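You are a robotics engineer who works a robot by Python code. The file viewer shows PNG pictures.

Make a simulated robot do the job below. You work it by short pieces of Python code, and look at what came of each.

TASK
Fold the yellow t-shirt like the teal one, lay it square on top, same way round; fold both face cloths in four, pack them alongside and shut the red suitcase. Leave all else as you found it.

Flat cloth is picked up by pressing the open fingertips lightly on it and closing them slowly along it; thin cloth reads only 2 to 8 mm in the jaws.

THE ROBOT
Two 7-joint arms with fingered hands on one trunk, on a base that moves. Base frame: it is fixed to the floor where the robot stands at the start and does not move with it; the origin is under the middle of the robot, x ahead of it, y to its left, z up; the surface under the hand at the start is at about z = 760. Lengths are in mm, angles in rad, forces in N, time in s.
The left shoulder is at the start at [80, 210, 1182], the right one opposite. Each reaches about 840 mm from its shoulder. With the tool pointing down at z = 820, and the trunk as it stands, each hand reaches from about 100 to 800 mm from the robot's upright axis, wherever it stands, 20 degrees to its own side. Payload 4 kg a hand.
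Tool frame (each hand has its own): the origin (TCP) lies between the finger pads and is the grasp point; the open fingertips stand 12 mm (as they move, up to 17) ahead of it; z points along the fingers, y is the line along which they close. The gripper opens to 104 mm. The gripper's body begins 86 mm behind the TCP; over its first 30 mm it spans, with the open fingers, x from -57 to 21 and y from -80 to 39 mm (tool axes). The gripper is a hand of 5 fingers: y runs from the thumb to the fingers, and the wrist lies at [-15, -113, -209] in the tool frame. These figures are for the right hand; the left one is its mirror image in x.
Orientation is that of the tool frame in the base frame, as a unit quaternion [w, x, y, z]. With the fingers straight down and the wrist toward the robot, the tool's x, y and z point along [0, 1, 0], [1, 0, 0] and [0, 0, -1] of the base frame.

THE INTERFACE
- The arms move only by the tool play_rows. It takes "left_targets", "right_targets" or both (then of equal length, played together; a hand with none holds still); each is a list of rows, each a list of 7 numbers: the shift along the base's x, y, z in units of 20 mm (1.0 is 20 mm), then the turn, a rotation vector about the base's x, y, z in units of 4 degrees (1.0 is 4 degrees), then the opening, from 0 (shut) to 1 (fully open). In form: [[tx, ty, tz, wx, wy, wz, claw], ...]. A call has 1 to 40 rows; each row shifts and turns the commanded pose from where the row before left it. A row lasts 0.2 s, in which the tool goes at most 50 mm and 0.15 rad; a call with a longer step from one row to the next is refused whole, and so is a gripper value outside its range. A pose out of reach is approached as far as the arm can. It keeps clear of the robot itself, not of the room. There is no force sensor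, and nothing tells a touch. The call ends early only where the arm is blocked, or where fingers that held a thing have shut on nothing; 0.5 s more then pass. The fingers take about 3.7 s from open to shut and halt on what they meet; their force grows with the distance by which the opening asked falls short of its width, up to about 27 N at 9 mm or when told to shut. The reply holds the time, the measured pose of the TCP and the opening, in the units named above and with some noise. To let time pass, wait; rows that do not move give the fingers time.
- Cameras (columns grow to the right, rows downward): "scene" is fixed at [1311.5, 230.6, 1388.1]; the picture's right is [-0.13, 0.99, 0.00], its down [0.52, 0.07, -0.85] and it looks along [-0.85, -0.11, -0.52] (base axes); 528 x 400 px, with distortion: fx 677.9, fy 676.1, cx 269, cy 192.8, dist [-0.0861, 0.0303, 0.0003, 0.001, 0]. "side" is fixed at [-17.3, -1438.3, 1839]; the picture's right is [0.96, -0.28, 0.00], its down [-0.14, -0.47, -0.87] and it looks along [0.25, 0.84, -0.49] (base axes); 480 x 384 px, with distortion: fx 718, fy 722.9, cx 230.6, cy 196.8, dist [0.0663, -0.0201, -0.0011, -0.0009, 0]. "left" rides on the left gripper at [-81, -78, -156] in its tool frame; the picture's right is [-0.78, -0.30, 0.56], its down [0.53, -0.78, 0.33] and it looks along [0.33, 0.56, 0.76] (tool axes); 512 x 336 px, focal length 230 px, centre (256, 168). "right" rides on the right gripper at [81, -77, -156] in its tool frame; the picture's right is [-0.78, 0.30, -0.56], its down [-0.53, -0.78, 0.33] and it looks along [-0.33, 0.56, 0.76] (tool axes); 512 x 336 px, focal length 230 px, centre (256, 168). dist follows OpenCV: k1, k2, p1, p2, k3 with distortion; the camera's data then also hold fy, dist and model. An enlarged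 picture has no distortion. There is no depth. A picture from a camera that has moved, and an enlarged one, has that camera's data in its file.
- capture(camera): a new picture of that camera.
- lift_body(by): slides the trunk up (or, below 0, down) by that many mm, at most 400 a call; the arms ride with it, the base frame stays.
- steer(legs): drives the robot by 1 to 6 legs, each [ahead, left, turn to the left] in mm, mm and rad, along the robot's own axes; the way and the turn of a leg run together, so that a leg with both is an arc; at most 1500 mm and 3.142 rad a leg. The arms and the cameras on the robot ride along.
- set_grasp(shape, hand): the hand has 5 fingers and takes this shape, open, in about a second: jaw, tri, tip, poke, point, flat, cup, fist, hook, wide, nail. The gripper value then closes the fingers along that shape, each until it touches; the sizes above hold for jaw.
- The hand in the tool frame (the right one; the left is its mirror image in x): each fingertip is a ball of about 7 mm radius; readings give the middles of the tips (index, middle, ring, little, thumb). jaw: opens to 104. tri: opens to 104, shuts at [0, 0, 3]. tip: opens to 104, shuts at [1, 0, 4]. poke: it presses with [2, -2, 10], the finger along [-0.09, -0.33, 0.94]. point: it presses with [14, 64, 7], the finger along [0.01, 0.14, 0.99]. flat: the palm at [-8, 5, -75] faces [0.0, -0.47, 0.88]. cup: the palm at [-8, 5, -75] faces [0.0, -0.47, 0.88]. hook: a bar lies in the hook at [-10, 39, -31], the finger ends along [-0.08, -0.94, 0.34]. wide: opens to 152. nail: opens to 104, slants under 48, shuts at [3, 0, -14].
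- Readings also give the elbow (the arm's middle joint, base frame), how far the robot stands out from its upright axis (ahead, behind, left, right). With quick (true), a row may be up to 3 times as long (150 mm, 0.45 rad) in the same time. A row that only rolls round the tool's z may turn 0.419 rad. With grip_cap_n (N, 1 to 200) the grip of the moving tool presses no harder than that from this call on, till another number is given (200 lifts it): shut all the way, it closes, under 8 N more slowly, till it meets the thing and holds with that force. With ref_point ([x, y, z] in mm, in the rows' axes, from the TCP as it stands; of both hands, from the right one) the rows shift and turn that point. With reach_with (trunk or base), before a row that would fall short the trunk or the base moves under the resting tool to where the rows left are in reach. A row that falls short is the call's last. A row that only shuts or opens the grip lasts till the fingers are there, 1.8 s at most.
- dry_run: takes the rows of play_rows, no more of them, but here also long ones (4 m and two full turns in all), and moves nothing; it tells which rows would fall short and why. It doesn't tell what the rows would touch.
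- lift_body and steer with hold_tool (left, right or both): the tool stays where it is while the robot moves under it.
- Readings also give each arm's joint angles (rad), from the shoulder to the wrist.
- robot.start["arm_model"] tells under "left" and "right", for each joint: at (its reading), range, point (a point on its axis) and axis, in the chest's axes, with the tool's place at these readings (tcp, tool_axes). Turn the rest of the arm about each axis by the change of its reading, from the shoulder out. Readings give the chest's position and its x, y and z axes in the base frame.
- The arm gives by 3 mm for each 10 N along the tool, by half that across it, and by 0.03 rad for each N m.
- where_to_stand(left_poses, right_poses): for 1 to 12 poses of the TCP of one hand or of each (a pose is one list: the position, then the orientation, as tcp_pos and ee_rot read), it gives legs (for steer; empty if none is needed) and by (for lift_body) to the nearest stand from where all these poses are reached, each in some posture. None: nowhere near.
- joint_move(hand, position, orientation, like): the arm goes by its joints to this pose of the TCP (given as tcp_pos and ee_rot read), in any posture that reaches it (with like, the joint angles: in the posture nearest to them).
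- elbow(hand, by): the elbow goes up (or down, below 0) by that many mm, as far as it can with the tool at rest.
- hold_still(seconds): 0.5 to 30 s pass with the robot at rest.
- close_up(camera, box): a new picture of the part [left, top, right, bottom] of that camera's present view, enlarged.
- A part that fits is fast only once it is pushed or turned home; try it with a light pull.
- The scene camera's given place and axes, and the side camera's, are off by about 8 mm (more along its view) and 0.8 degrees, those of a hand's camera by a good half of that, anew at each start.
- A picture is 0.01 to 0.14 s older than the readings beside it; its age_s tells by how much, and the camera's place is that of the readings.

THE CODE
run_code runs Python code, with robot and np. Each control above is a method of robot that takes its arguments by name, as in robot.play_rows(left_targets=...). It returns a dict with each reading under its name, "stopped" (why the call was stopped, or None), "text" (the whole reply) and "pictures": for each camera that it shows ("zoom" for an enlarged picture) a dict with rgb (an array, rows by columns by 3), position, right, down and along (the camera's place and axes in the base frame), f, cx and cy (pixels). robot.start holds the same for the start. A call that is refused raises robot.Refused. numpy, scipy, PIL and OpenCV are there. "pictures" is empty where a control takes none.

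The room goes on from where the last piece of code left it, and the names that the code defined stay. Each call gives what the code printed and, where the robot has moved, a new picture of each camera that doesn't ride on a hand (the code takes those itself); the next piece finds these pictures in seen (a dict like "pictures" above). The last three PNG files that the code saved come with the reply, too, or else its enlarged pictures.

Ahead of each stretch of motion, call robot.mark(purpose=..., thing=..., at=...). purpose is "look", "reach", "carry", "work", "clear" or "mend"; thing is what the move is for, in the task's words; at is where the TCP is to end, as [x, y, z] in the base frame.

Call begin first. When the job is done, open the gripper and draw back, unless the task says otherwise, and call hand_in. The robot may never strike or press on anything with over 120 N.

Request:
begin()

```text
The code runs in /workdir/runs/start0.
time: 0.0
left_tcp_pos: [359.9, 318.0, 938.9]
left_ee_rot: [0.001, 0.707, 0.707, -0.001]
left_gripper_width: 103.6
left_shape: jaw
left_fingertips: [[-6.0, 58.9, 3.2], [10.6, 59.1, 4.8], [27.9, 59.7, 0.3], [43.0, 55.9, -18.8], [-0.6, -59.5, 1.7]]
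left_joint angles: [1.63, 0.515, -1.127, 2.304, 0.71, -1.756, 0.012]
left_elbow: [54.0, 349.0, 917.0]
right_tcp_pos: [520.8, -36.7, 950.6]
right_ee_rot: [0.0, 0.707, 0.707, -0.001]
right_gripper_width: 103.6
right_shape: jaw
right_fingertips: [[6.2, 58.7, 2.2], [-11.3, 59.2, 4.2], [-27.7, 59.5, 0.3], [-43.1, 57.4, -19.6], [0.1, -59.0, 2.4]]
right_joint angles: [-0.344, 0.658, -0.141, 1.716, -0.201, -1.782, 0.38]
right_elbow: [239.0, -156.0, 933.0]
trunk travel left (down, up): [-557.0, 283.0]
robot x, y, heading: [2.1, 0.7, -0.005]
stands out: [600.0, 270.0, 420.0, 290.0]
chest position: [2.3, 1.1, 1182.2]
chest axes: [[1.0, 0.0, -0.002], [0.0, 1.0, -0.001], [0.002, 0.001, 1.0]]
at 0 s; pictures: scene, side
```

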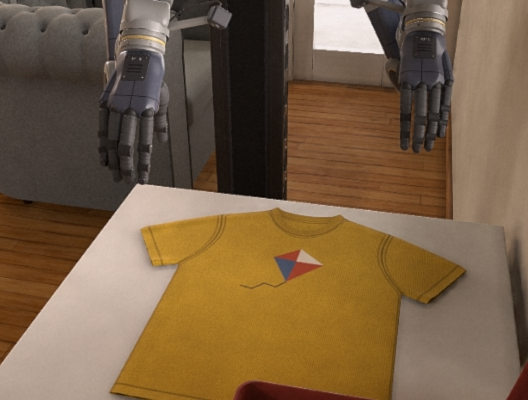

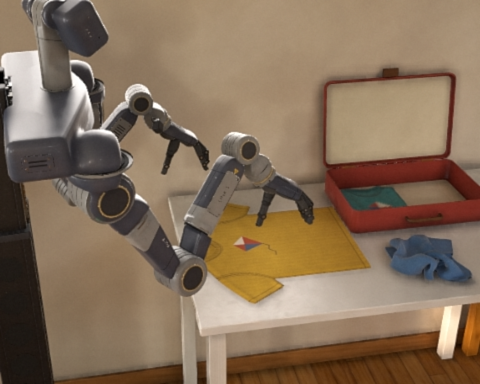

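```python
import numpy as np, json
from PIL import Image
print(robot.start.keys())
for k,v in robot.start.items():
    if k not in('pictures','text'): print(k, v)
for k,v in robot.start['pictures'].items():
    print(k,{a:b for a,b in v.items() if a!='rgb'})
def save(p,name,scale=1):
    im=Image.fromarray(np.asarray(p['rgb']).astype(np.uint8))
    if scale!=1: im=im.resize((int(im.width*scale),int(im.height*scale)),Image.LANCZOS)
    im.save(name)
r=robot.close_up(camera='side',box=[310,60,480,300]); z1=r['pictures']['zoom']; save(z1,'z1.png'); print({a:b for a,b in z1.items() if a!='rgb'}, z1['rgb'].shape)
L=robot.capture(camera='left')['pictures']['left']; save(L,'l.png',2)
R=robot.capture(camera='right')['pictures']['right']; save(R,'r.png',2)
```

```text
dict_keys(['stopped', 'text', 'time', 'left_tcp_pos', 'left_ee_rot', 'left_gripper_width', 'left_shape', 'left_fingertips', 'left_joint angles', 'left_elbow', 'right_tcp_pos', 'right_ee_rot', 'right_gripper_width', 'right_shape', 'right_fingertips', 'right_joint angles', 'right_elbow', 'trunk travel left (down, up)', 'robot x, y, heading', 'stands out', 'chest position', 'chest axes', 'pictures', 'arm_model'])
stopped None
time 0.0
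left_tcp_pos [359.9, 318.0, 938.9]
left_ee_rot [0.001, 0.707, 0.707, -0.001]
left_gripper_width 103.6
left_shape jaw
left_fingertips [[-6.0, 58.9, 3.2], [10.6, 59.1, 4.8], [27.9, 59.7, 0.3], [43.0, 55.9, -18.8], [-0.6, -59.5, 1.7]]
left_joint angles [1.63, 0.515, -1.127, 2.304, 0.71, -1.756, 0.012]
left_elbow [54.0, 349.0, 917.0]
right_tcp_pos [520.8, -36.7, 950.6]
right_ee_rot [0.0, 0.707, 0.707, -0.001]
right_gripper_width 103.6
right_shape jaw
right_fingertips [[6.2, 58.7, 2.2], [-11.3, 59.2, 4.2], [-27.7, 59.5, 0.3], [-43.1, 57.4, -19.6], [0.1, -59.0, 2.4]]
right_joint angles [-0.344, 0.658, -0.141, 1.716, -0.201, -1.782, 0.38]
right_elbow [239.0, -156.0, 933.0]
trunk travel left (down, up) [-557.0, 283.0]
robot x, y, heading [2.1, 0.7, -0.005]
stands out [600.0, 270.0, 420.0, 290.0]
chest position [2.3, 1.1, 1182.2]
chest axes [[1.0, 0.0, -0.002], [0.0, 1.0, -0.001], [0.002, 0.001, 1.0]]
arm_model {'left': {'at': [1.62979, 0.5147, -1.12678, 2.30418, 0.71122, -1.75563, 0.01274], 'range': [[-1.8675, 1.8675], [-1.15192, 2.16421], [-2.56563, 2.56563], [0.03491, 2.56563], [-2.86234, 2.86234], [-2.00713, 2.00713], [-3.00197, 3.00197]], 'point': [[77.6, 208.8, 70.4], [77.7, 208.9, 0.4], [75.2, 253.2, -77.9], [51.9, 348.0, -264.8], [105.0, 333.8, -183.6], [241.9, 331.2, -32.5], [284.3, 331.2, -88.2]], 'axis': [[-0.002, -0.001, 1.0], [0.9983, 0.059, 0.002], [0.0274, -0.4922, 0.8701], [0.4761, -0.7589, -0.4443], [-0.6713, 0.0127, -0.7411], [-0.0101, -0.9999, -0.008], [-0.6051, -0.0003, 0.7962]], 'slides': [False, False, False, False, False, False, False], 'tcp': [356.3, 316.2, -241.2], 'tool_axes': [[-0.0001, 1.0, 0.0003], [1.0, 0.0001, 0.0041], [0.0041, 0.0003, -1.0]]}, 'right': {'at': [-0.34383, 0.65834, -0.14137, 1.71566, -0.20159, -1.78146, 0.38013], 'range': [[-1.8675, 1.8675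], [-1.15192, 2.16421], [-2.56563, 2.56563], [0.03491, 2.56563], [-2.86234, 2.86234], [-2.00713, 2.00713], [-3.00197, 3.00197]], 'point': [[77.6, -211.2, 70.0], [77.7, -211.1, 0.0], [129.7, -192.5, -71.0], [237.2, -156.9, -249.0], [281.2, -127.4, -166.5], [403.2, -53.6, -20.6], [445.4, -53.6, -76.4]], 'axis': [[0.002, 0.001, -1.0], [0.3371, -0.9415, -0.0002], [0.5776, 0.207, -0.7896], [0.4385, -0.8946, 0.0862], [0.5979, 0.362, 0.7151], [0.2954, -0.9289, 0.2233], [0.6037, 0.0003, -0.7972]], 'slides': [False, False, False, False, False, False, False], 'tcp': [517.1, -38.5, -229.5], 'tool_axes': [[0.0005, 1.0, 0.0007], [1.0, -0.0005, 0.0023], [0.0023, 0.0007, -1.0]]}}
scene {'position': array([1311.5,  230.6, 1388.1]), 'right': array([-0.1265,  0.992 ,  0.    ]), 'down': array([ 0.5191,  0.0662, -0.8521]), 'along': array([-0.8453, -0.1078, -0.5233]), 'f': 677.9, 'cx': 269.0, 'cy': 192.8, 'fy': 676.1, 'dist': array([-0.0861,  0.0303,  0.0003,  0.001 ,  0.    ]), 'model': 'radial', 'age_s': 0.083}
right {'position': array([ 444.4,   45.2, 1106.2]), 'right': array([ 0.2966, -0.7751,  0.5579]), 'down': array([-0.7772, -0.5354, -0.3307]), 'along': array([ 0.555 , -0.3356, -0.7612]), 'f': 229.7, 'cx': 256.0, 'cy': 168.0, 'age_s': 0.084}
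left {'position': array([ 282.7,  236.6, 1094.5]), 'right': array([-0.295 , -0.7776, -0.5553]), 'down': array([-0.7769,  0.5335, -0.3344]), 'along': array([ 0.5562,  0.3328, -0.7615]), 'f': 229.7, 'cx': 256.0, 'cy': 168.0, 'age_s': 0.076}
side {'position': array([  -17.3, -1438.3,  1839. ]), 'right': array([ 0.9589, -0.2837,  0.    ]), 'down': array([-0.1389, -0.4695, -0.872 ]), 'along': array([ 0.2474,  0.8361, -0.4896]), 'f': 718.0, 'cx': 230.6, 'cy': 196.8, 'fy': 722.9, 'dist': array([ 0.0663, -0.0201, -0.0011, -0.0009,  0.    ]), 'model': 'radial', 'age_s': 0.072}
{'position': array([  -17.3, -1438.3,  1839. ]), 'right': array([ 0.9589, -0.2837,  0.    ]), 'down': array([-0.1389, -0.4695, -0.872 ]), 'along': array([ 0.2474,  0.8361, -0.4896]), 'f': 1159.6, 'cx': 76.0, 'cy': 218.5, 'age_s': 0.072} (384, 480, 3)
at 0 s; pictures: z1.png, l.png, r.png
```

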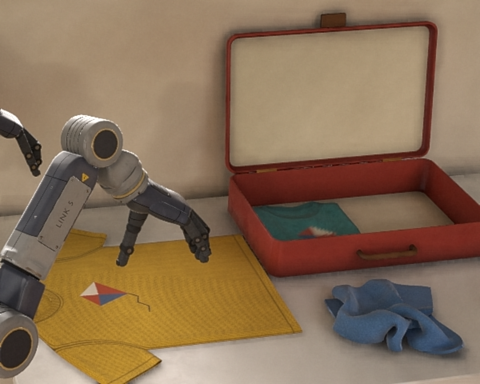

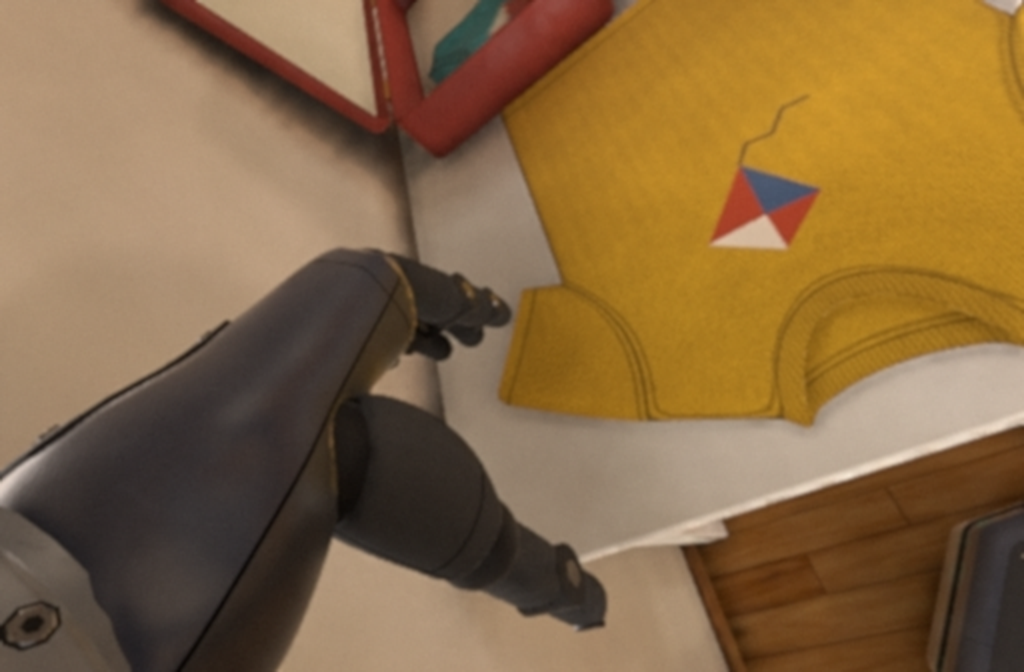

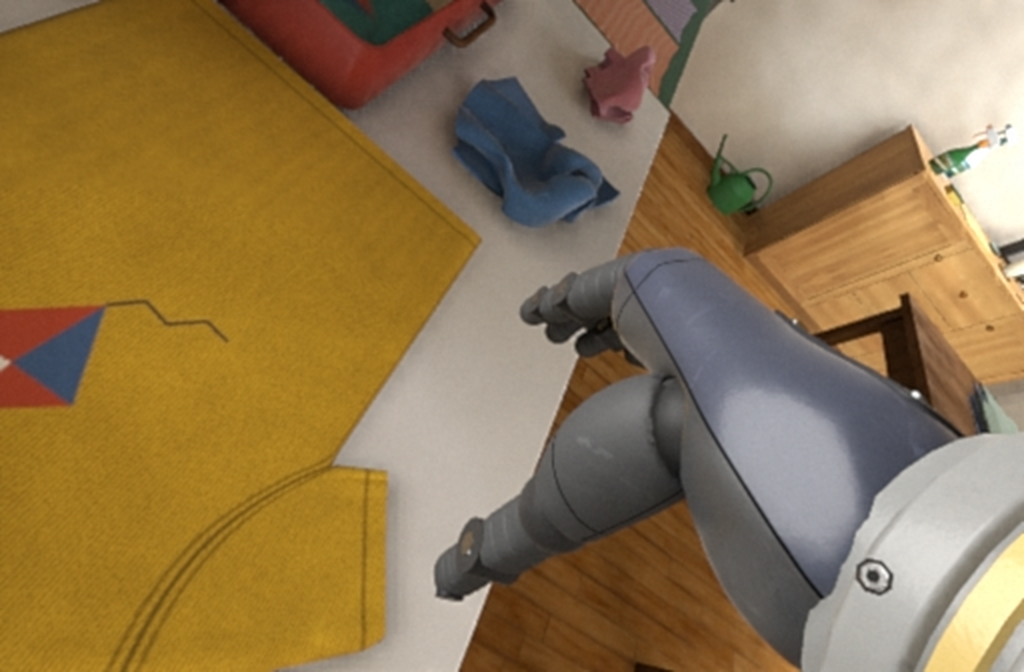

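```python
import cv2
from scipy.spatial.transform import Rotation as Rot
def proj(p,X):
    X=np.asarray(X,float); d=X-p['position']
    x=d@p['right']; y=d@p['down']; z=d@p['along']
    z=np.where(z<1,np.nan,z)
    x=x/z;y=y/z
    if 'dist' in p and p.get('dist') is not None:
        k1,k2,p1,p2,k3=p['dist']; r2=x*x+y*y
        r2=np.where(r2>0.6,np.nan,r2)
        c=1+k1*r2+k2*r2**2+k3*r2**3
        x,y=x*c+2*p1*x*y+p2*(r2+2*x*x), y*c+p1*(r2+2*y*y)+2*p2*x*y
    return np.stack([p['f']*x+p['cx'],p.get('fy',p['f'])*y+p['cy']],-1)
def ray(p,u,v):
    if 'dist' in p and p.get('dist') is not None:
        K=np.array([[p['f'],0,p['cx']],[0,p.get('fy',p['f']),p['cy']],[0,0,1]])
        x,y=cv2.undistortPoints(np.array([[[u,v]]],float),K,np.array(p['dist']))[0,0]
    else:
        x=(u-p['cx'])/p['f'];y=(v-p['cy'])/p['f']
    d=p['along']+x*p['right']+y*p['down']
    return d/np.linalg.norm(d)
def hit(p,u,v,z=760):
    d=ray(p,u,v); return p['position']+d*(z-p['position'][2])/d[2]
def tri(*obs):
    A=np.zeros((3,3));b=np.zeros(3)
    for p,u,v in obs:
        d=ray(p,u,v);M=np.eye(3)-np.outer(d,d);A+=M;b+=M@p['position']
    X=np.linalg.solve(A,b)
    return X,[np.linalg.norm(np.cross(X-p['position'],ray(p,u,v))) for p,u,v in obs]
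def top(p,xr,yr,z=760,s=1.0,name=None,grid=100):
    # picture right=+x, up=+y
    xs=np.arange(xr[0],xr[1],1/s); ys=np.arange(yr[1],yr[0],-1/s)
    XX,YY=np.meshgrid(xs,ys); P=np.stack([XX,YY,np.full_like(XX,z)],-1)
    uv=np.nan_to_num(proj(p,P),nan=-100).astype(np.float32)
    im=cv2.remap(np.ascontiguousarray(p['rgb']).astype(np.uint8),uv[...,0],uv[...,1],cv2.INTER_CUBIC)
    if grid:
        ov=im.copy()
        for x in range(int(np.ceil(xr[0]/grid)*grid),int(xr[1]),grid):
            c=int((x-xr[0])*s); cv2.line(ov,(c,0),(c,im.shape[0]),(0,255,255),1)
        for y in range(int(np.ceil(yr[0]/grid)*grid),int(yr[1]),grid):
            c=int((yr[1]-y)*s); cv2.line(ov,(0,c),(im.shape[1],c),(0,255,255),1)
        im=cv2.addWeighted(im,0.75,ov,0.25,0)
        for x in range(int(np.ceil(xr[0]/grid)*grid),int(xr[1]),grid):
            c=int((x-xr[0])*s); cv2.putText(im,str(x),(c+2,12),0,0.4,(0,255,255),1)
        for y in range(int(np.ceil(yr[0]/grid)*grid),int(yr[1]),grid):
            c=int((yr[1]-y)*s); cv2.putText(im,str(y),(2,c-2),0,0.4,(0,255,255),1)
    if name: Image.fromarray(im).save(name)
    return im
S0=robot.start['pictures']
top(S0['side'],(150,1500),(-350,650),s=0.8,name='a.png')
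top(S0['scene'],(150,1000),(-350,650),s=0.8,name='b.png')
top(R,(150,1500),(-350,650),s=0.8,name='c.png')
```

```text
at 0 s; pictures: a.png, b.png, c.png
```

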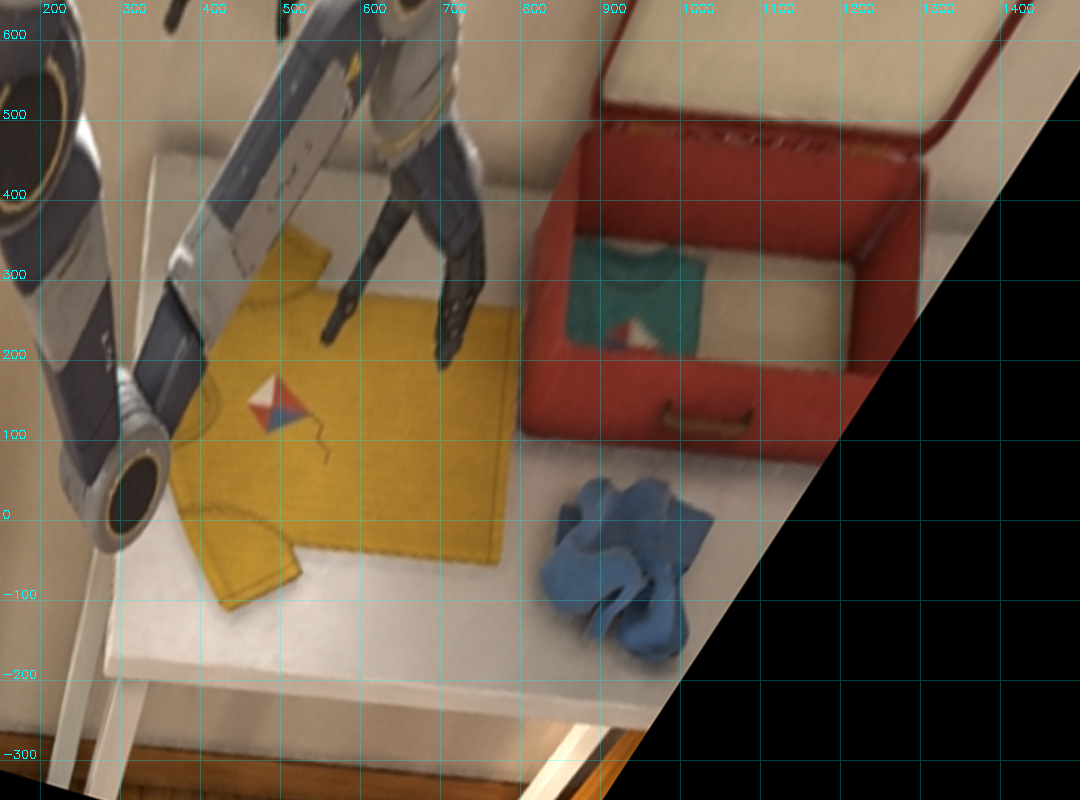

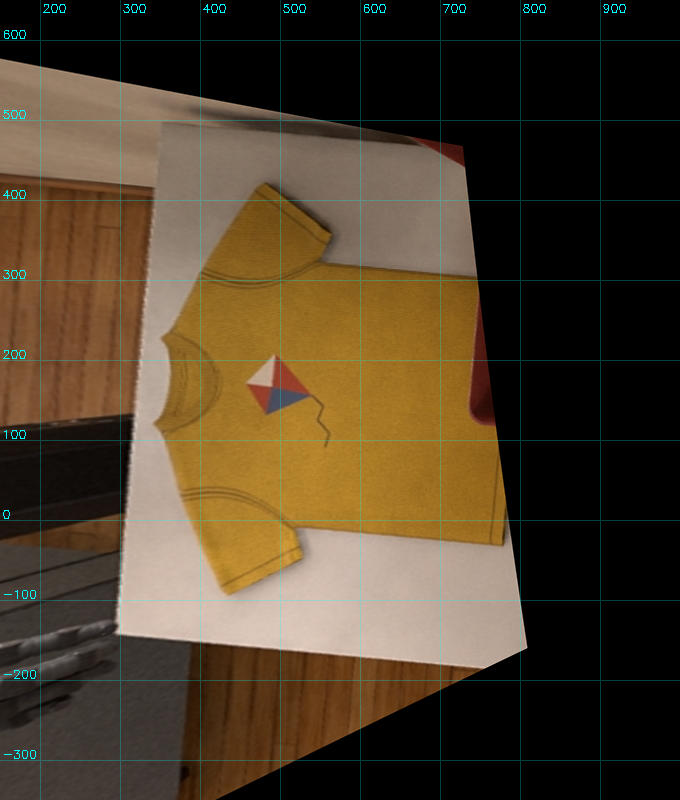

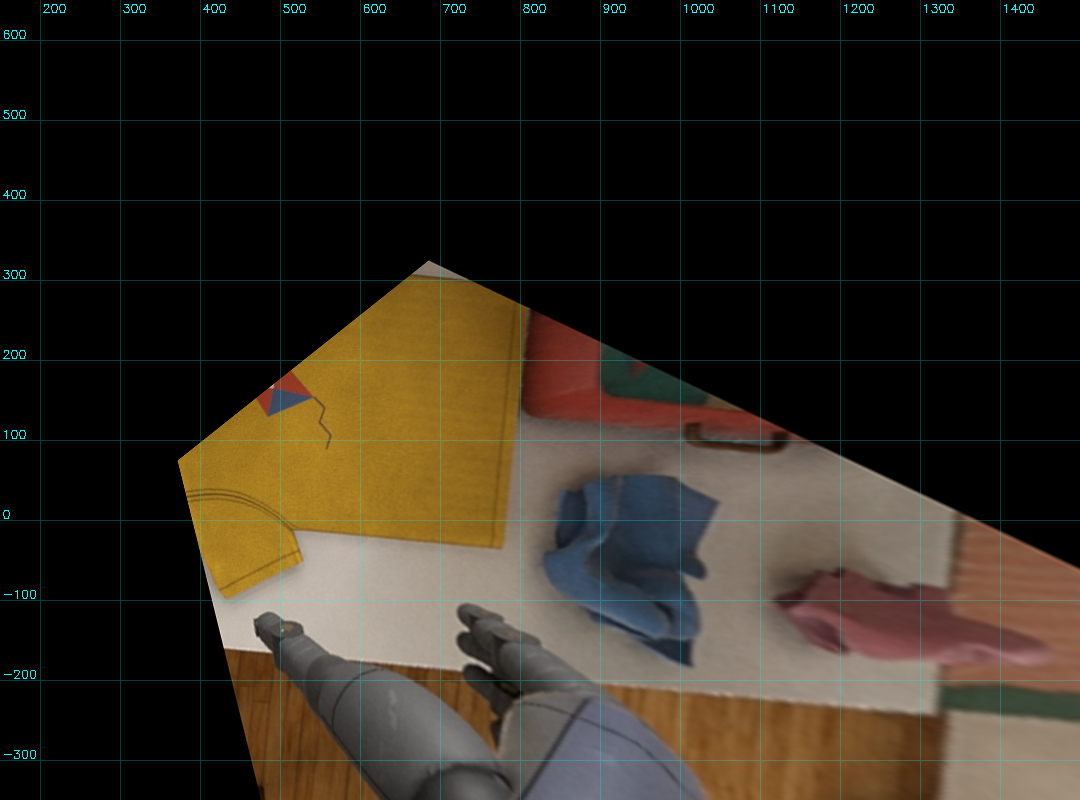

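```python
r=robot.close_up(camera='side',box=[335,170,425,230]); z2=r['pictures']['zoom']; save(z2,'z2.png',2)
r=robot.close_up(camera='side',box=[380,220,480,295]); z3=r['pictures']['zoom']; save(z3,'z3.png',2)
r=robot.close_up(camera='right',box=[210,0,350,120]); z4=r['pictures']['zoom']; save(z4,'z4.png',2)
```

```text
at 0 s; pictures: z2.png, z3.png, z4.png
```

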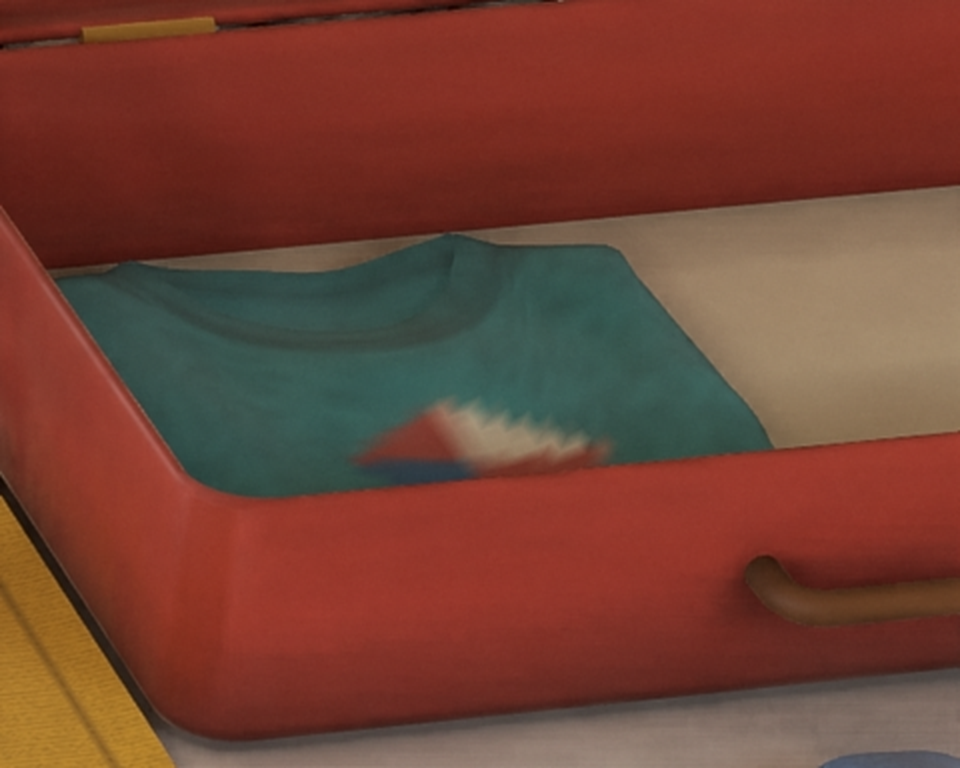

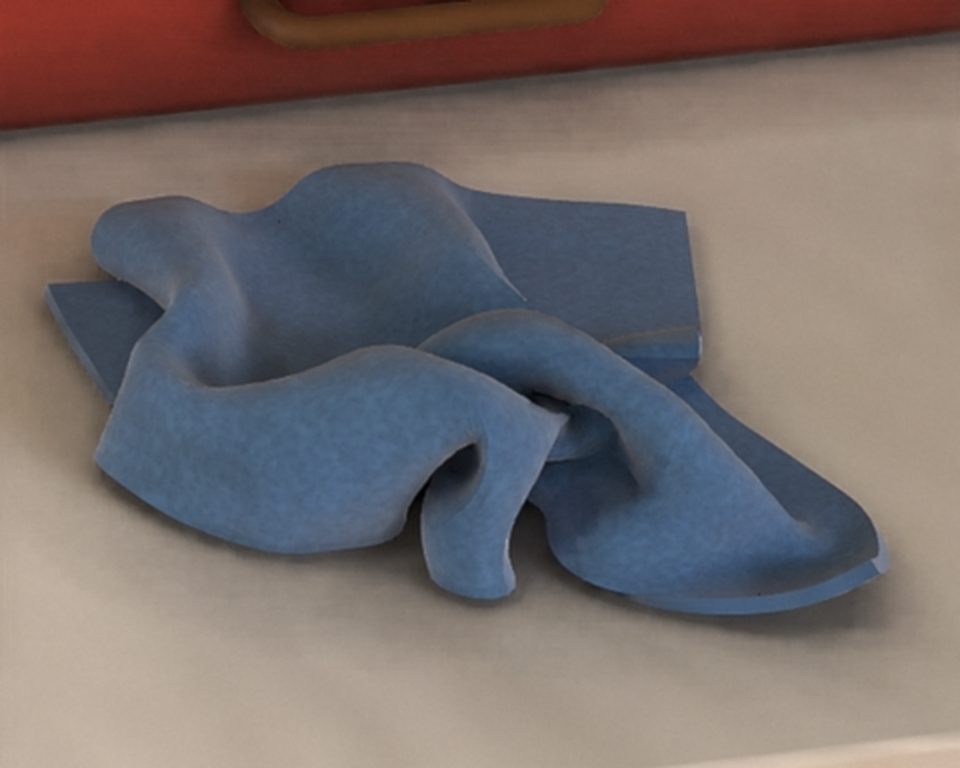

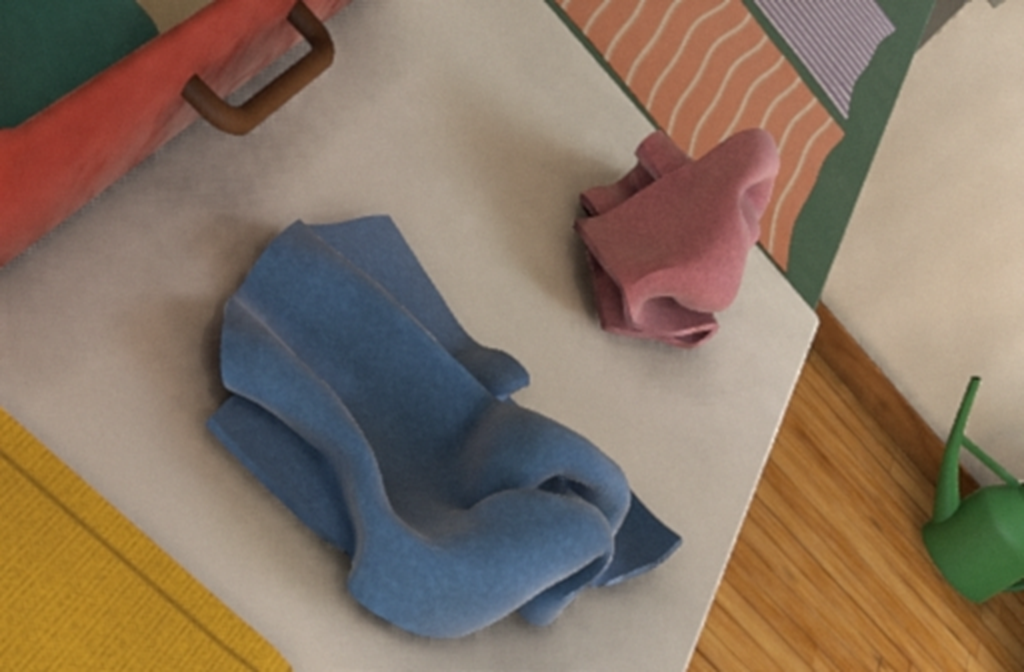

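```python
r=robot.close_up(camera='side',box=[310,55,480,180]); z5=r['pictures']['zoom']; save(z5,'z5.png',2)
r=robot.close_up(camera='left',box=[170,0,320,90]); z6=r['pictures']['zoom']; save(z6,'z6.png',2)
r=robot.close_up(camera='right',box=[100,0,260,70]); z7=r['pictures']['zoom']; save(z7,'z7.png',2)
```

```text
at 0 s; pictures: z5.png, z6.png, z7.png
```

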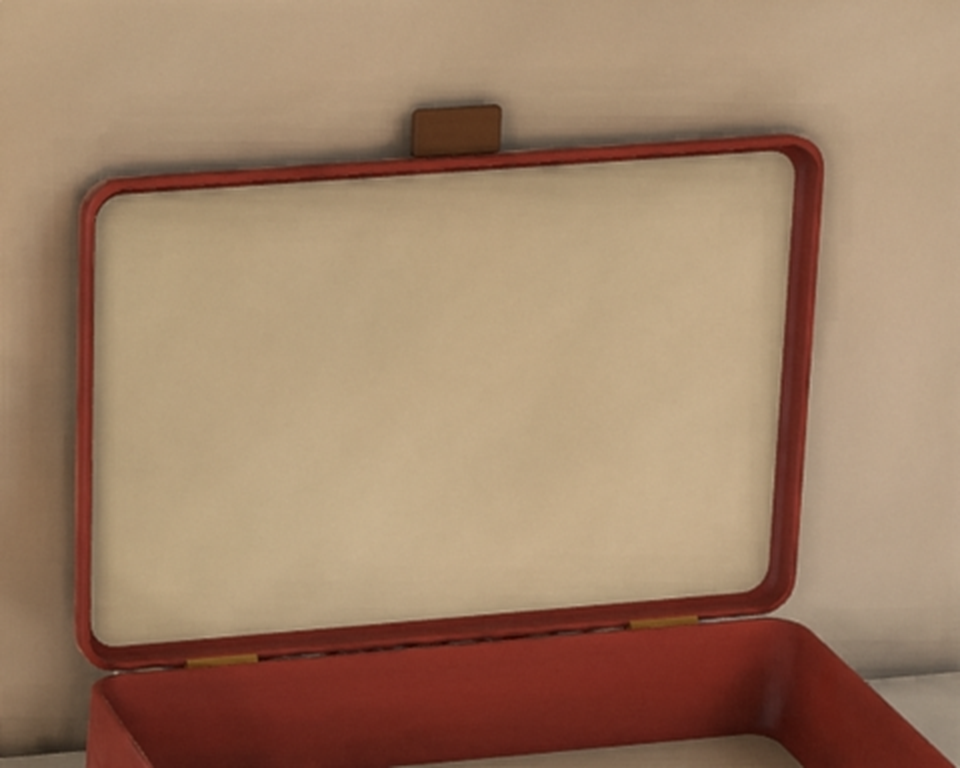

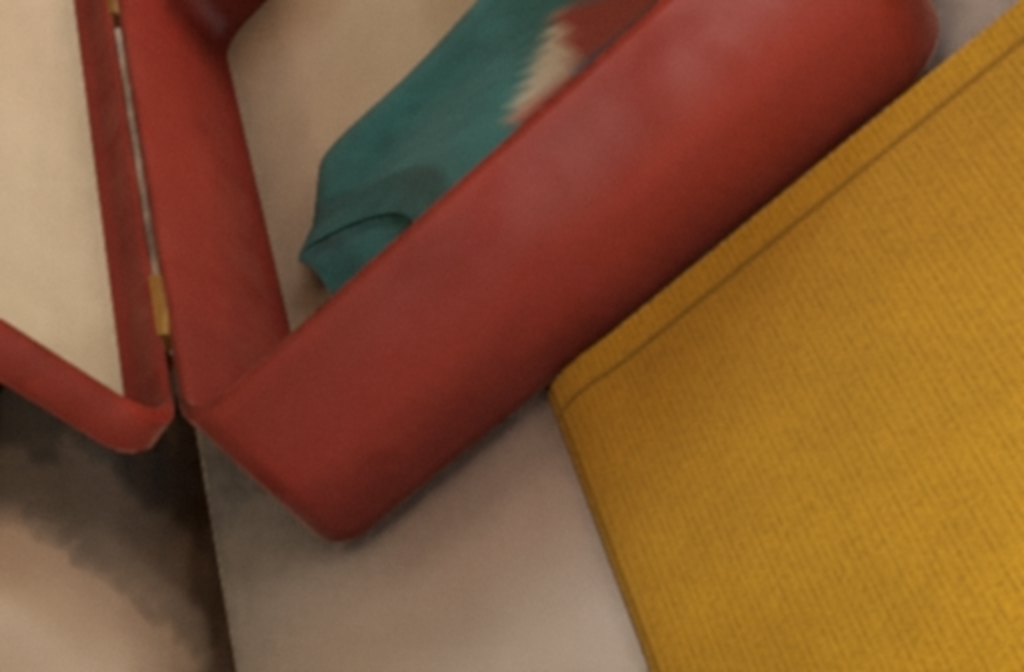

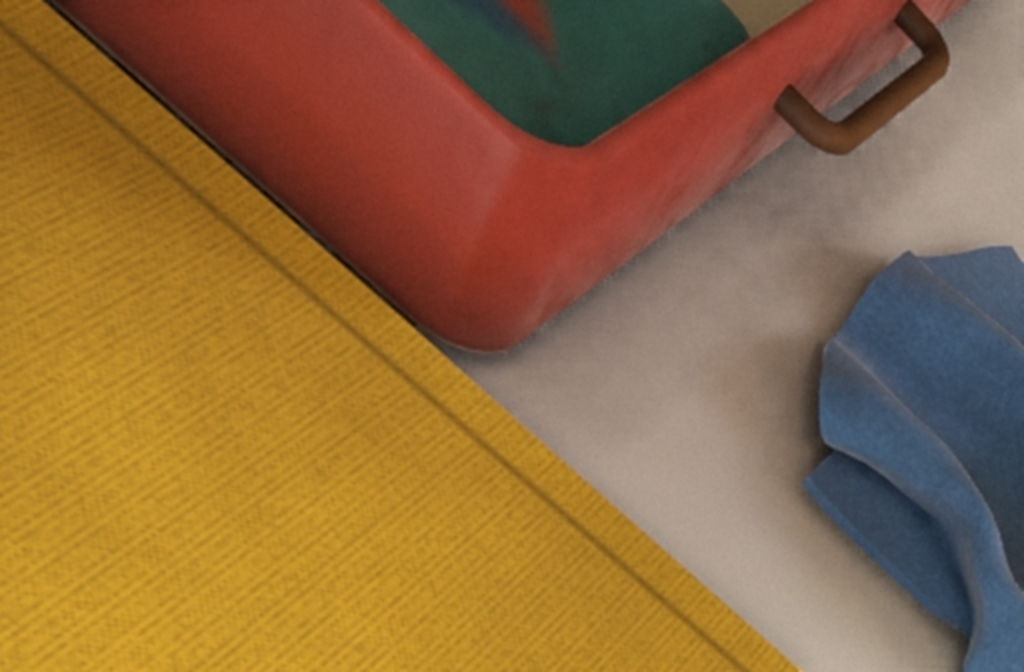

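```python
import time
top(L,(0,1200),(-200,650),s=0.9,name='a.png')
r=robot.close_up(camera='scene',box=[90,150,490,400]); z8=r['pictures']['zoom']
top(z8,(280,840),(-180,520),s=1.4,name='b.png',grid=50)
top(L,(-400,600),(-400,700),z=0,s=0.7,name='c.png')
```

```text
at 0 s; pictures: a.png, b.png, c.png
```

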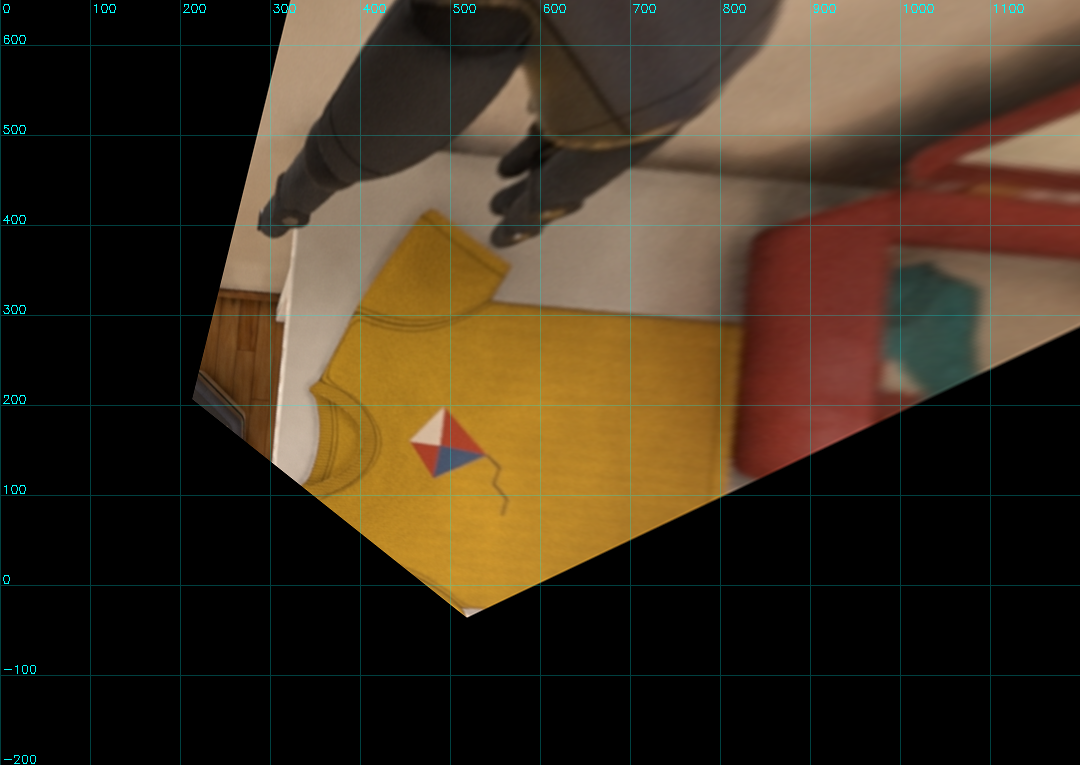

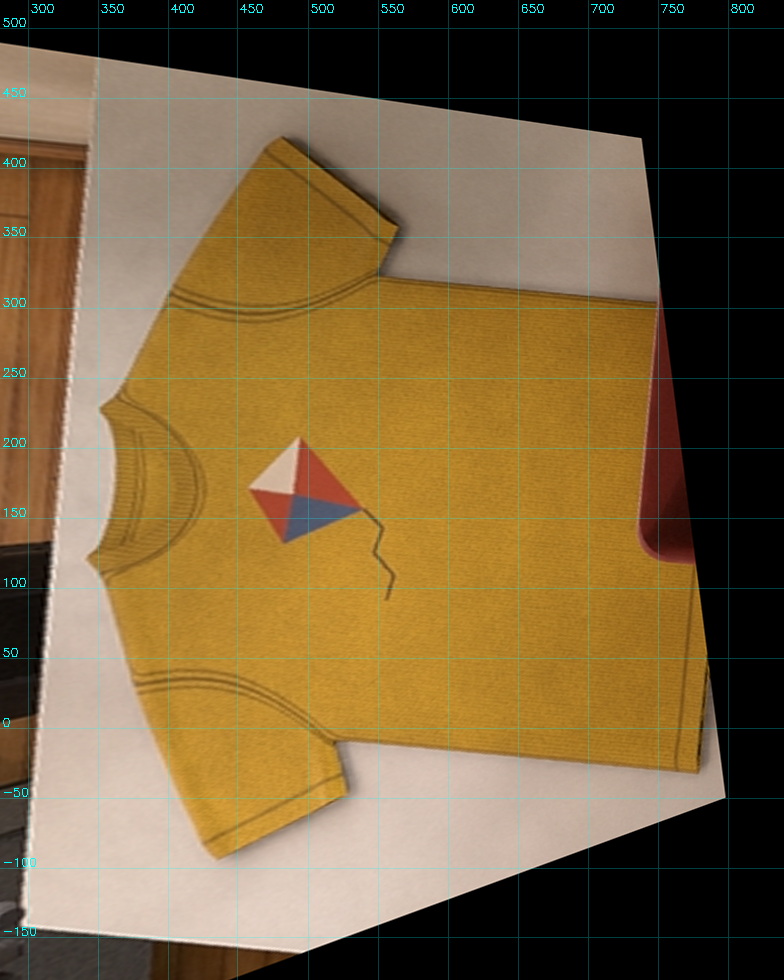

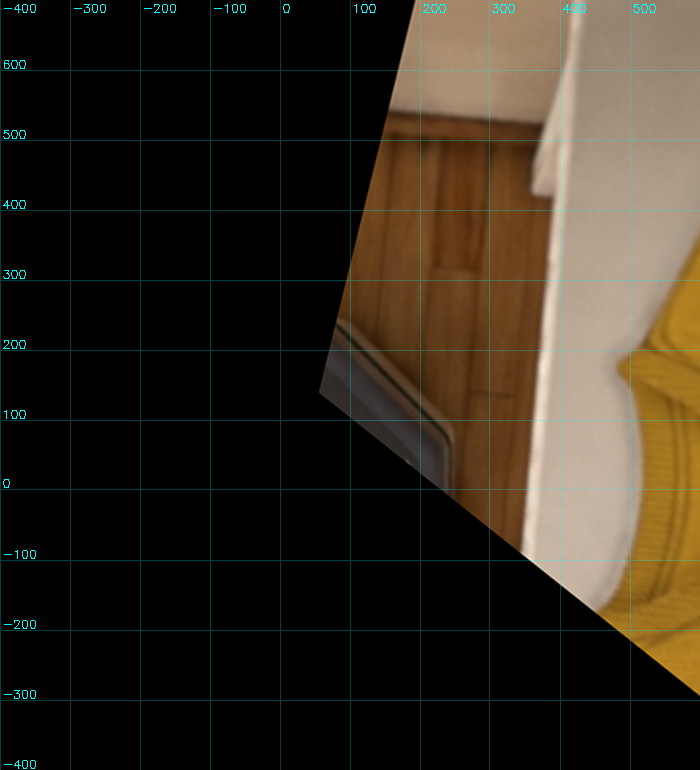

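```python
zA=robot.close_up(camera='side',box=[150,180,380,350])['pictures']['zoom']; save(zA,'a.png',2.2)
zB=robot.capture(camera='scene')['pictures']['scene']; save(zB,'b.png',2)
zC=robot.close_up(camera='side',box=[310,140,480,250])['pictures']['zoom']; save(zC,'c.png',2.2)
```

```text
at 0 s; pictures: a.png, b.png, c.png
```

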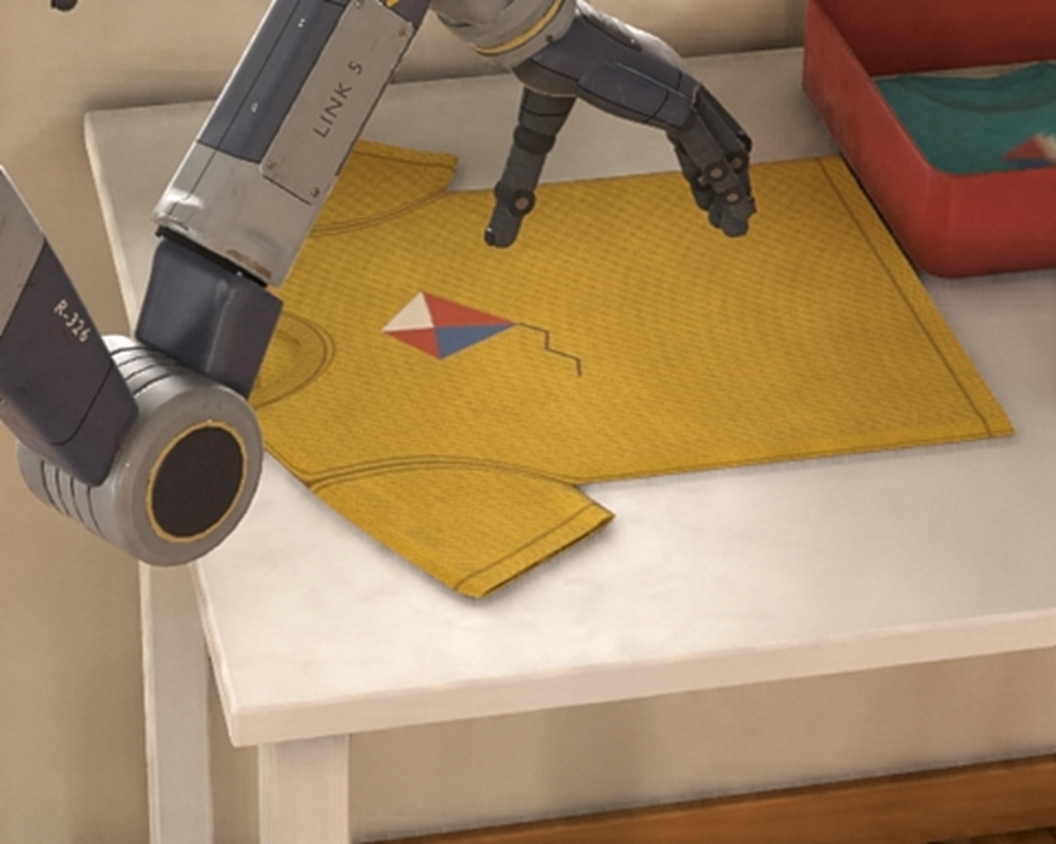

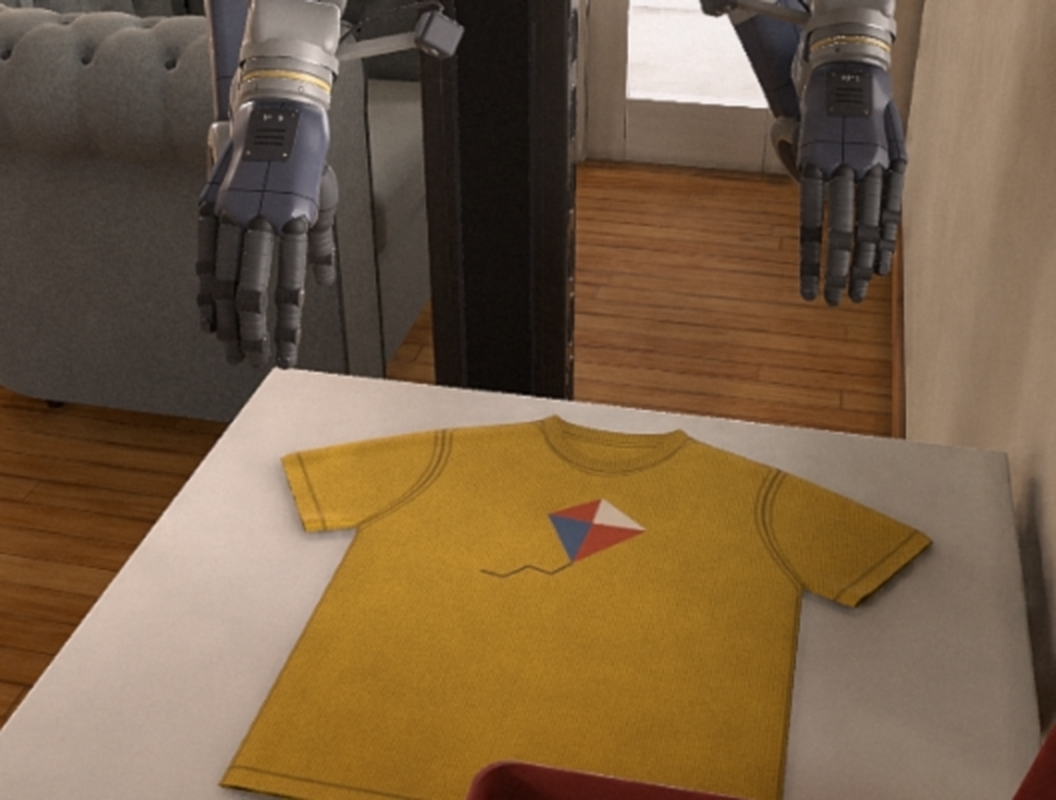

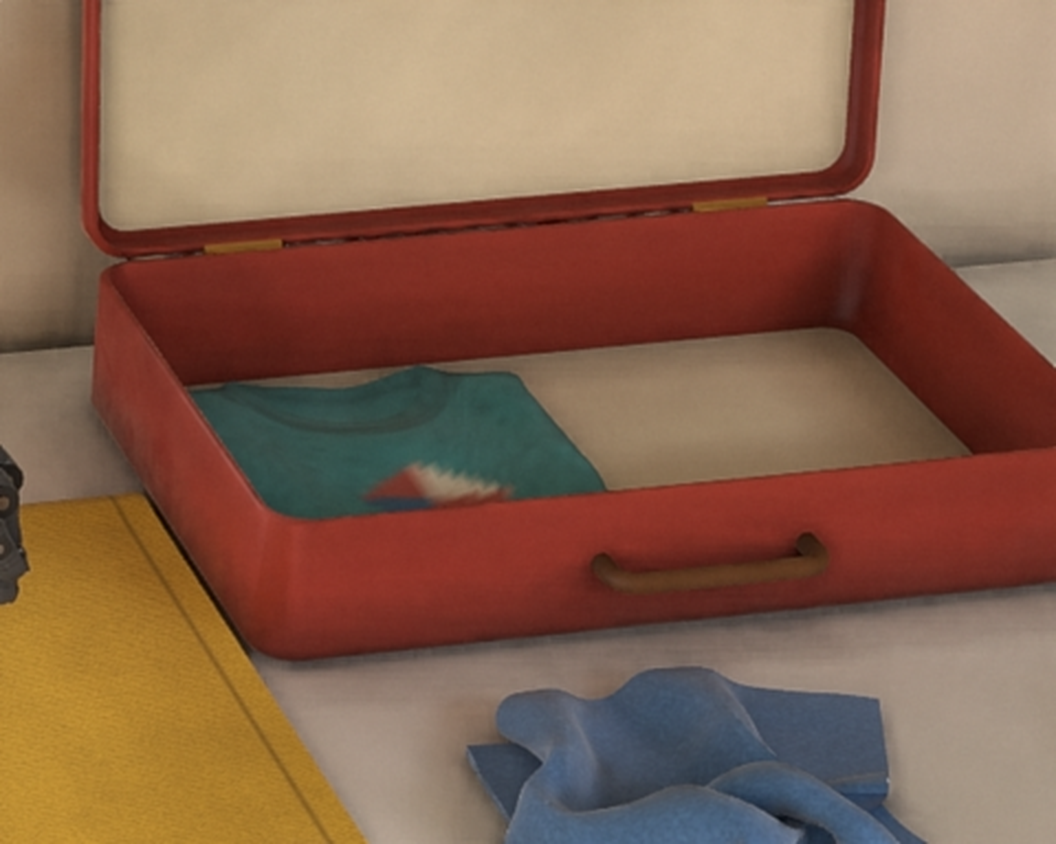

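```python
from scipy.optimize import least_squares
def sc(pt,s): return ((pt[0]+0.5)/s-0.5,(pt[1]+0.5)/s-0.5)
OBS={'side':(zA,2.2,dict(kt=(382,330),kl=(422,291),kb=(518,323),kr=(441,359),te=(580,375),ra=(577,486),rl=(614,515),rt=(476,598),rh=(1014,433),la=(449,191),ll=(458,156),lh=(838,155),Tr=(230,713),Tl=(85,113),rth=(500,237))),
'scene':(zB,2,dict(kt=(602,498),kl=(646,531),kb=(574,563),kr=(548,514),te=(481,571),ra=(356,528),rl=(305,531),rt=(281,457),rh=(220,783),la=(803,591),ll=(853,606),lt=(933,541),cr=(555,415),cl=(681,430),Tr=(277,368),Tl=(1007,453),rix=(287,357),lix=(809,294))),
'left':(L,2,dict(kl=(710,245),kt=(788,250),kr=(821,189),kb=(742,166),te=(808,96),la=(562,285),ll=(522,290),lt=(499,400),lh=(502,110),cl=(810,425))),
'right':(R,2,dict(kb=(105,306),kr=(73,405),te=(228,341),ra=(331,465),rl=(387,472),rt=(384,645),rh=(482,240)))}
def q2R(q): return Rot.from_quat([q[1],q[2],q[3],q[0]])
st=robot.start
def tipw(st,h,i): return np.array(st[h+'_tcp_pos'])+q2R(st[h+'_ee_rot']).apply(st[h+'_fingertips'][i])
KN=dict(rth=tipw(st,'right',4),rix=tipw(st,'right',0),lix=tipw(st,'left',0))
def adj(p,c):
    # c: shift (3) and turn (3) in the camera's own axes
    M=np.stack([p['right'],p['down'],p['along']],1); q=dict(p)
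    q['position']=p['position']+M@c[:3]; M2=M@Rot.from_rotvec(c[3:]).as_matrix()
    q['right'],q['down'],q['along']=M2[:,0],M2[:,1],M2[:,2]; return q
names=sorted({n for c in OBS for n in OBS[c][2]}-set(KN))
X0=[]
for n in names:
    for c in ('scene','left','right','side'):
        if n in OBS[c][2]: X0.append(hit(OBS[c][0],*sc(OBS[c][2][n],OBS[c][1]))[:2]);break
cams=list(OBS)
def unpack(x): return {c:x[6*i:6*i+6] for i,c in enumerate(cams)},x[24],x[25],x[26:].reshape(-1,2)
def res(x):
    C,zs,zt,P=unpack(x);out=[]
    for c in cams:
        p,s,o=OBS[c];q=adj(p,C[c])
        for n,uv in o.items():
            X=KN[n] if n in KN else np.r_[P[names.index(n)],zt if n[0]=='T' else zs]
            out+=list((proj(q,X)-sc(uv,s))/(1.5 if n in KN else 0.7))
        sg=(5,0.009) if c in('side','scene') else (2.7,0.005)
        out+=list(C[c][:3]/sg[0])+list(C[c][3:]/sg[1])
    out+=[(zt-760)/3,(zs-zt-4)/2]
    return np.array(out)
sol=least_squares(res,np.r_[np.zeros(24),764,760,np.ravel(X0)],x_scale='jac')
CAL,zs,zt,P=unpack(sol.x);print(zs,zt,sol.cost)
for c in cams: print(c,CAL[c][:3].round(1),np.degrees(CAL[c][3:]).round(2))
PT={n:P[i] for i,n in enumerate(names)}
for n in names: print(n,PT[n].round(1))
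zc=adj(zC,CAL['side'])
A5=np.radians(-5);U=np.array([np.cos(A5),np.sin(A5),0]);V=np.array([-np.sin(A5),np.cos(A5),0]);O=np.r_[PT['Tr'],0]
def T(X): X=np.asarray(X);return np.array([(X-O)@U,(X-O)@V,X[2]]).round(1)
def B(u,v,z): return O+u*U+v*V+np.array([0,0,z])
for n in names: print(n,T(np.r_[PT[n],0]))
for n,uv,z in [('teal collar L',(228,384),780),('teal collar R',(422,367),780),('teal sh R',(516,374),778),('teal R edge',(606,490),778),('kite top',(413,463),780),('floor back R',(845,328),765),('foot FL',(275,657),760),('foot BL',(93,405),760),('rim FL',(285,518),850),('rim BL',(105,268),850),('rim BR',(880,203),850)]:
    print(n,T(hit(zc,*sc(uv,2.2),z)))
```

```text
765.2028228167026 759.4729402720088 39.888229462128656
side [-1.8  0.5 -3.5] [ 0.45 -0.2  -0.22]
scene [ 0.7 -1.9  0.8] [ 0.22 -0.28  0.05]
left [-2.7 -3.2  9.2] [-0.25 -0.01  0.08]
right [ 1.2  1.1 -2.3] [ 0.26 -0.02 -0.32]
Tl [342.5 494.4]
Tr [ 282.8 -148.1]
cl [348.9 222.7]
cr [339.3 115.8]
kb [537.5 152.3]
kl [492.5 203.6]
kr [481.7 127.4]
kt [455.6 167.2]
la [545.6 318.7]
lh [806.4 289.7]
ll [563.  354.3]
lt [477.8 417.6]
ra [515.4 -14.4]
rh [774.6 -35.4]
rl [526.2 -50.7]
rt [429.6 -99.7]
te [555.  88.]
Tl [  3.5 645.3   0. ]
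Tr [0. 0. 0.]
cl [ 33.5 375.2   0. ]
cr [ 33.3 267.9   0. ]
kb [227.5 321.5   0. ]
kl [178.3 368.6   0. ]
kr [174.2 291.8   0. ]
kt [144.7 329.2   0. ]
la [221.2 487.9   0. ]
lh [483.4 481.8   0. ]
ll [235.4 525.    0. ]
lt [145.  580.6   0. ]
ra [220.1 153.5   0. ]
rh [480.1 155.1   0. ]
rl [234.  118.3   0. ]
rt [142.1  61.1   0. ]
te [250.6 259.    0. ]
teal collar L [550.9 553.4 780. ]
teal collar R [652.5 551.9 780. ]
teal sh R [697.6 539.4 778. ]
teal R edge [694.2 420.  778. ]
kite top [611.7 459.4 780. ]
floor back R [895.3 577.1 765. ]
foot FL [498.2 333.2 760. ]
foot BL [490.7 580.3 760. ]
rim FL [485.1 306.1 850. ]
rim BL [482.9 555.9 850. ]
rim BR [888.3 550.9 850. ]
at 0 s; pictures: none, as the robot has not moved
```

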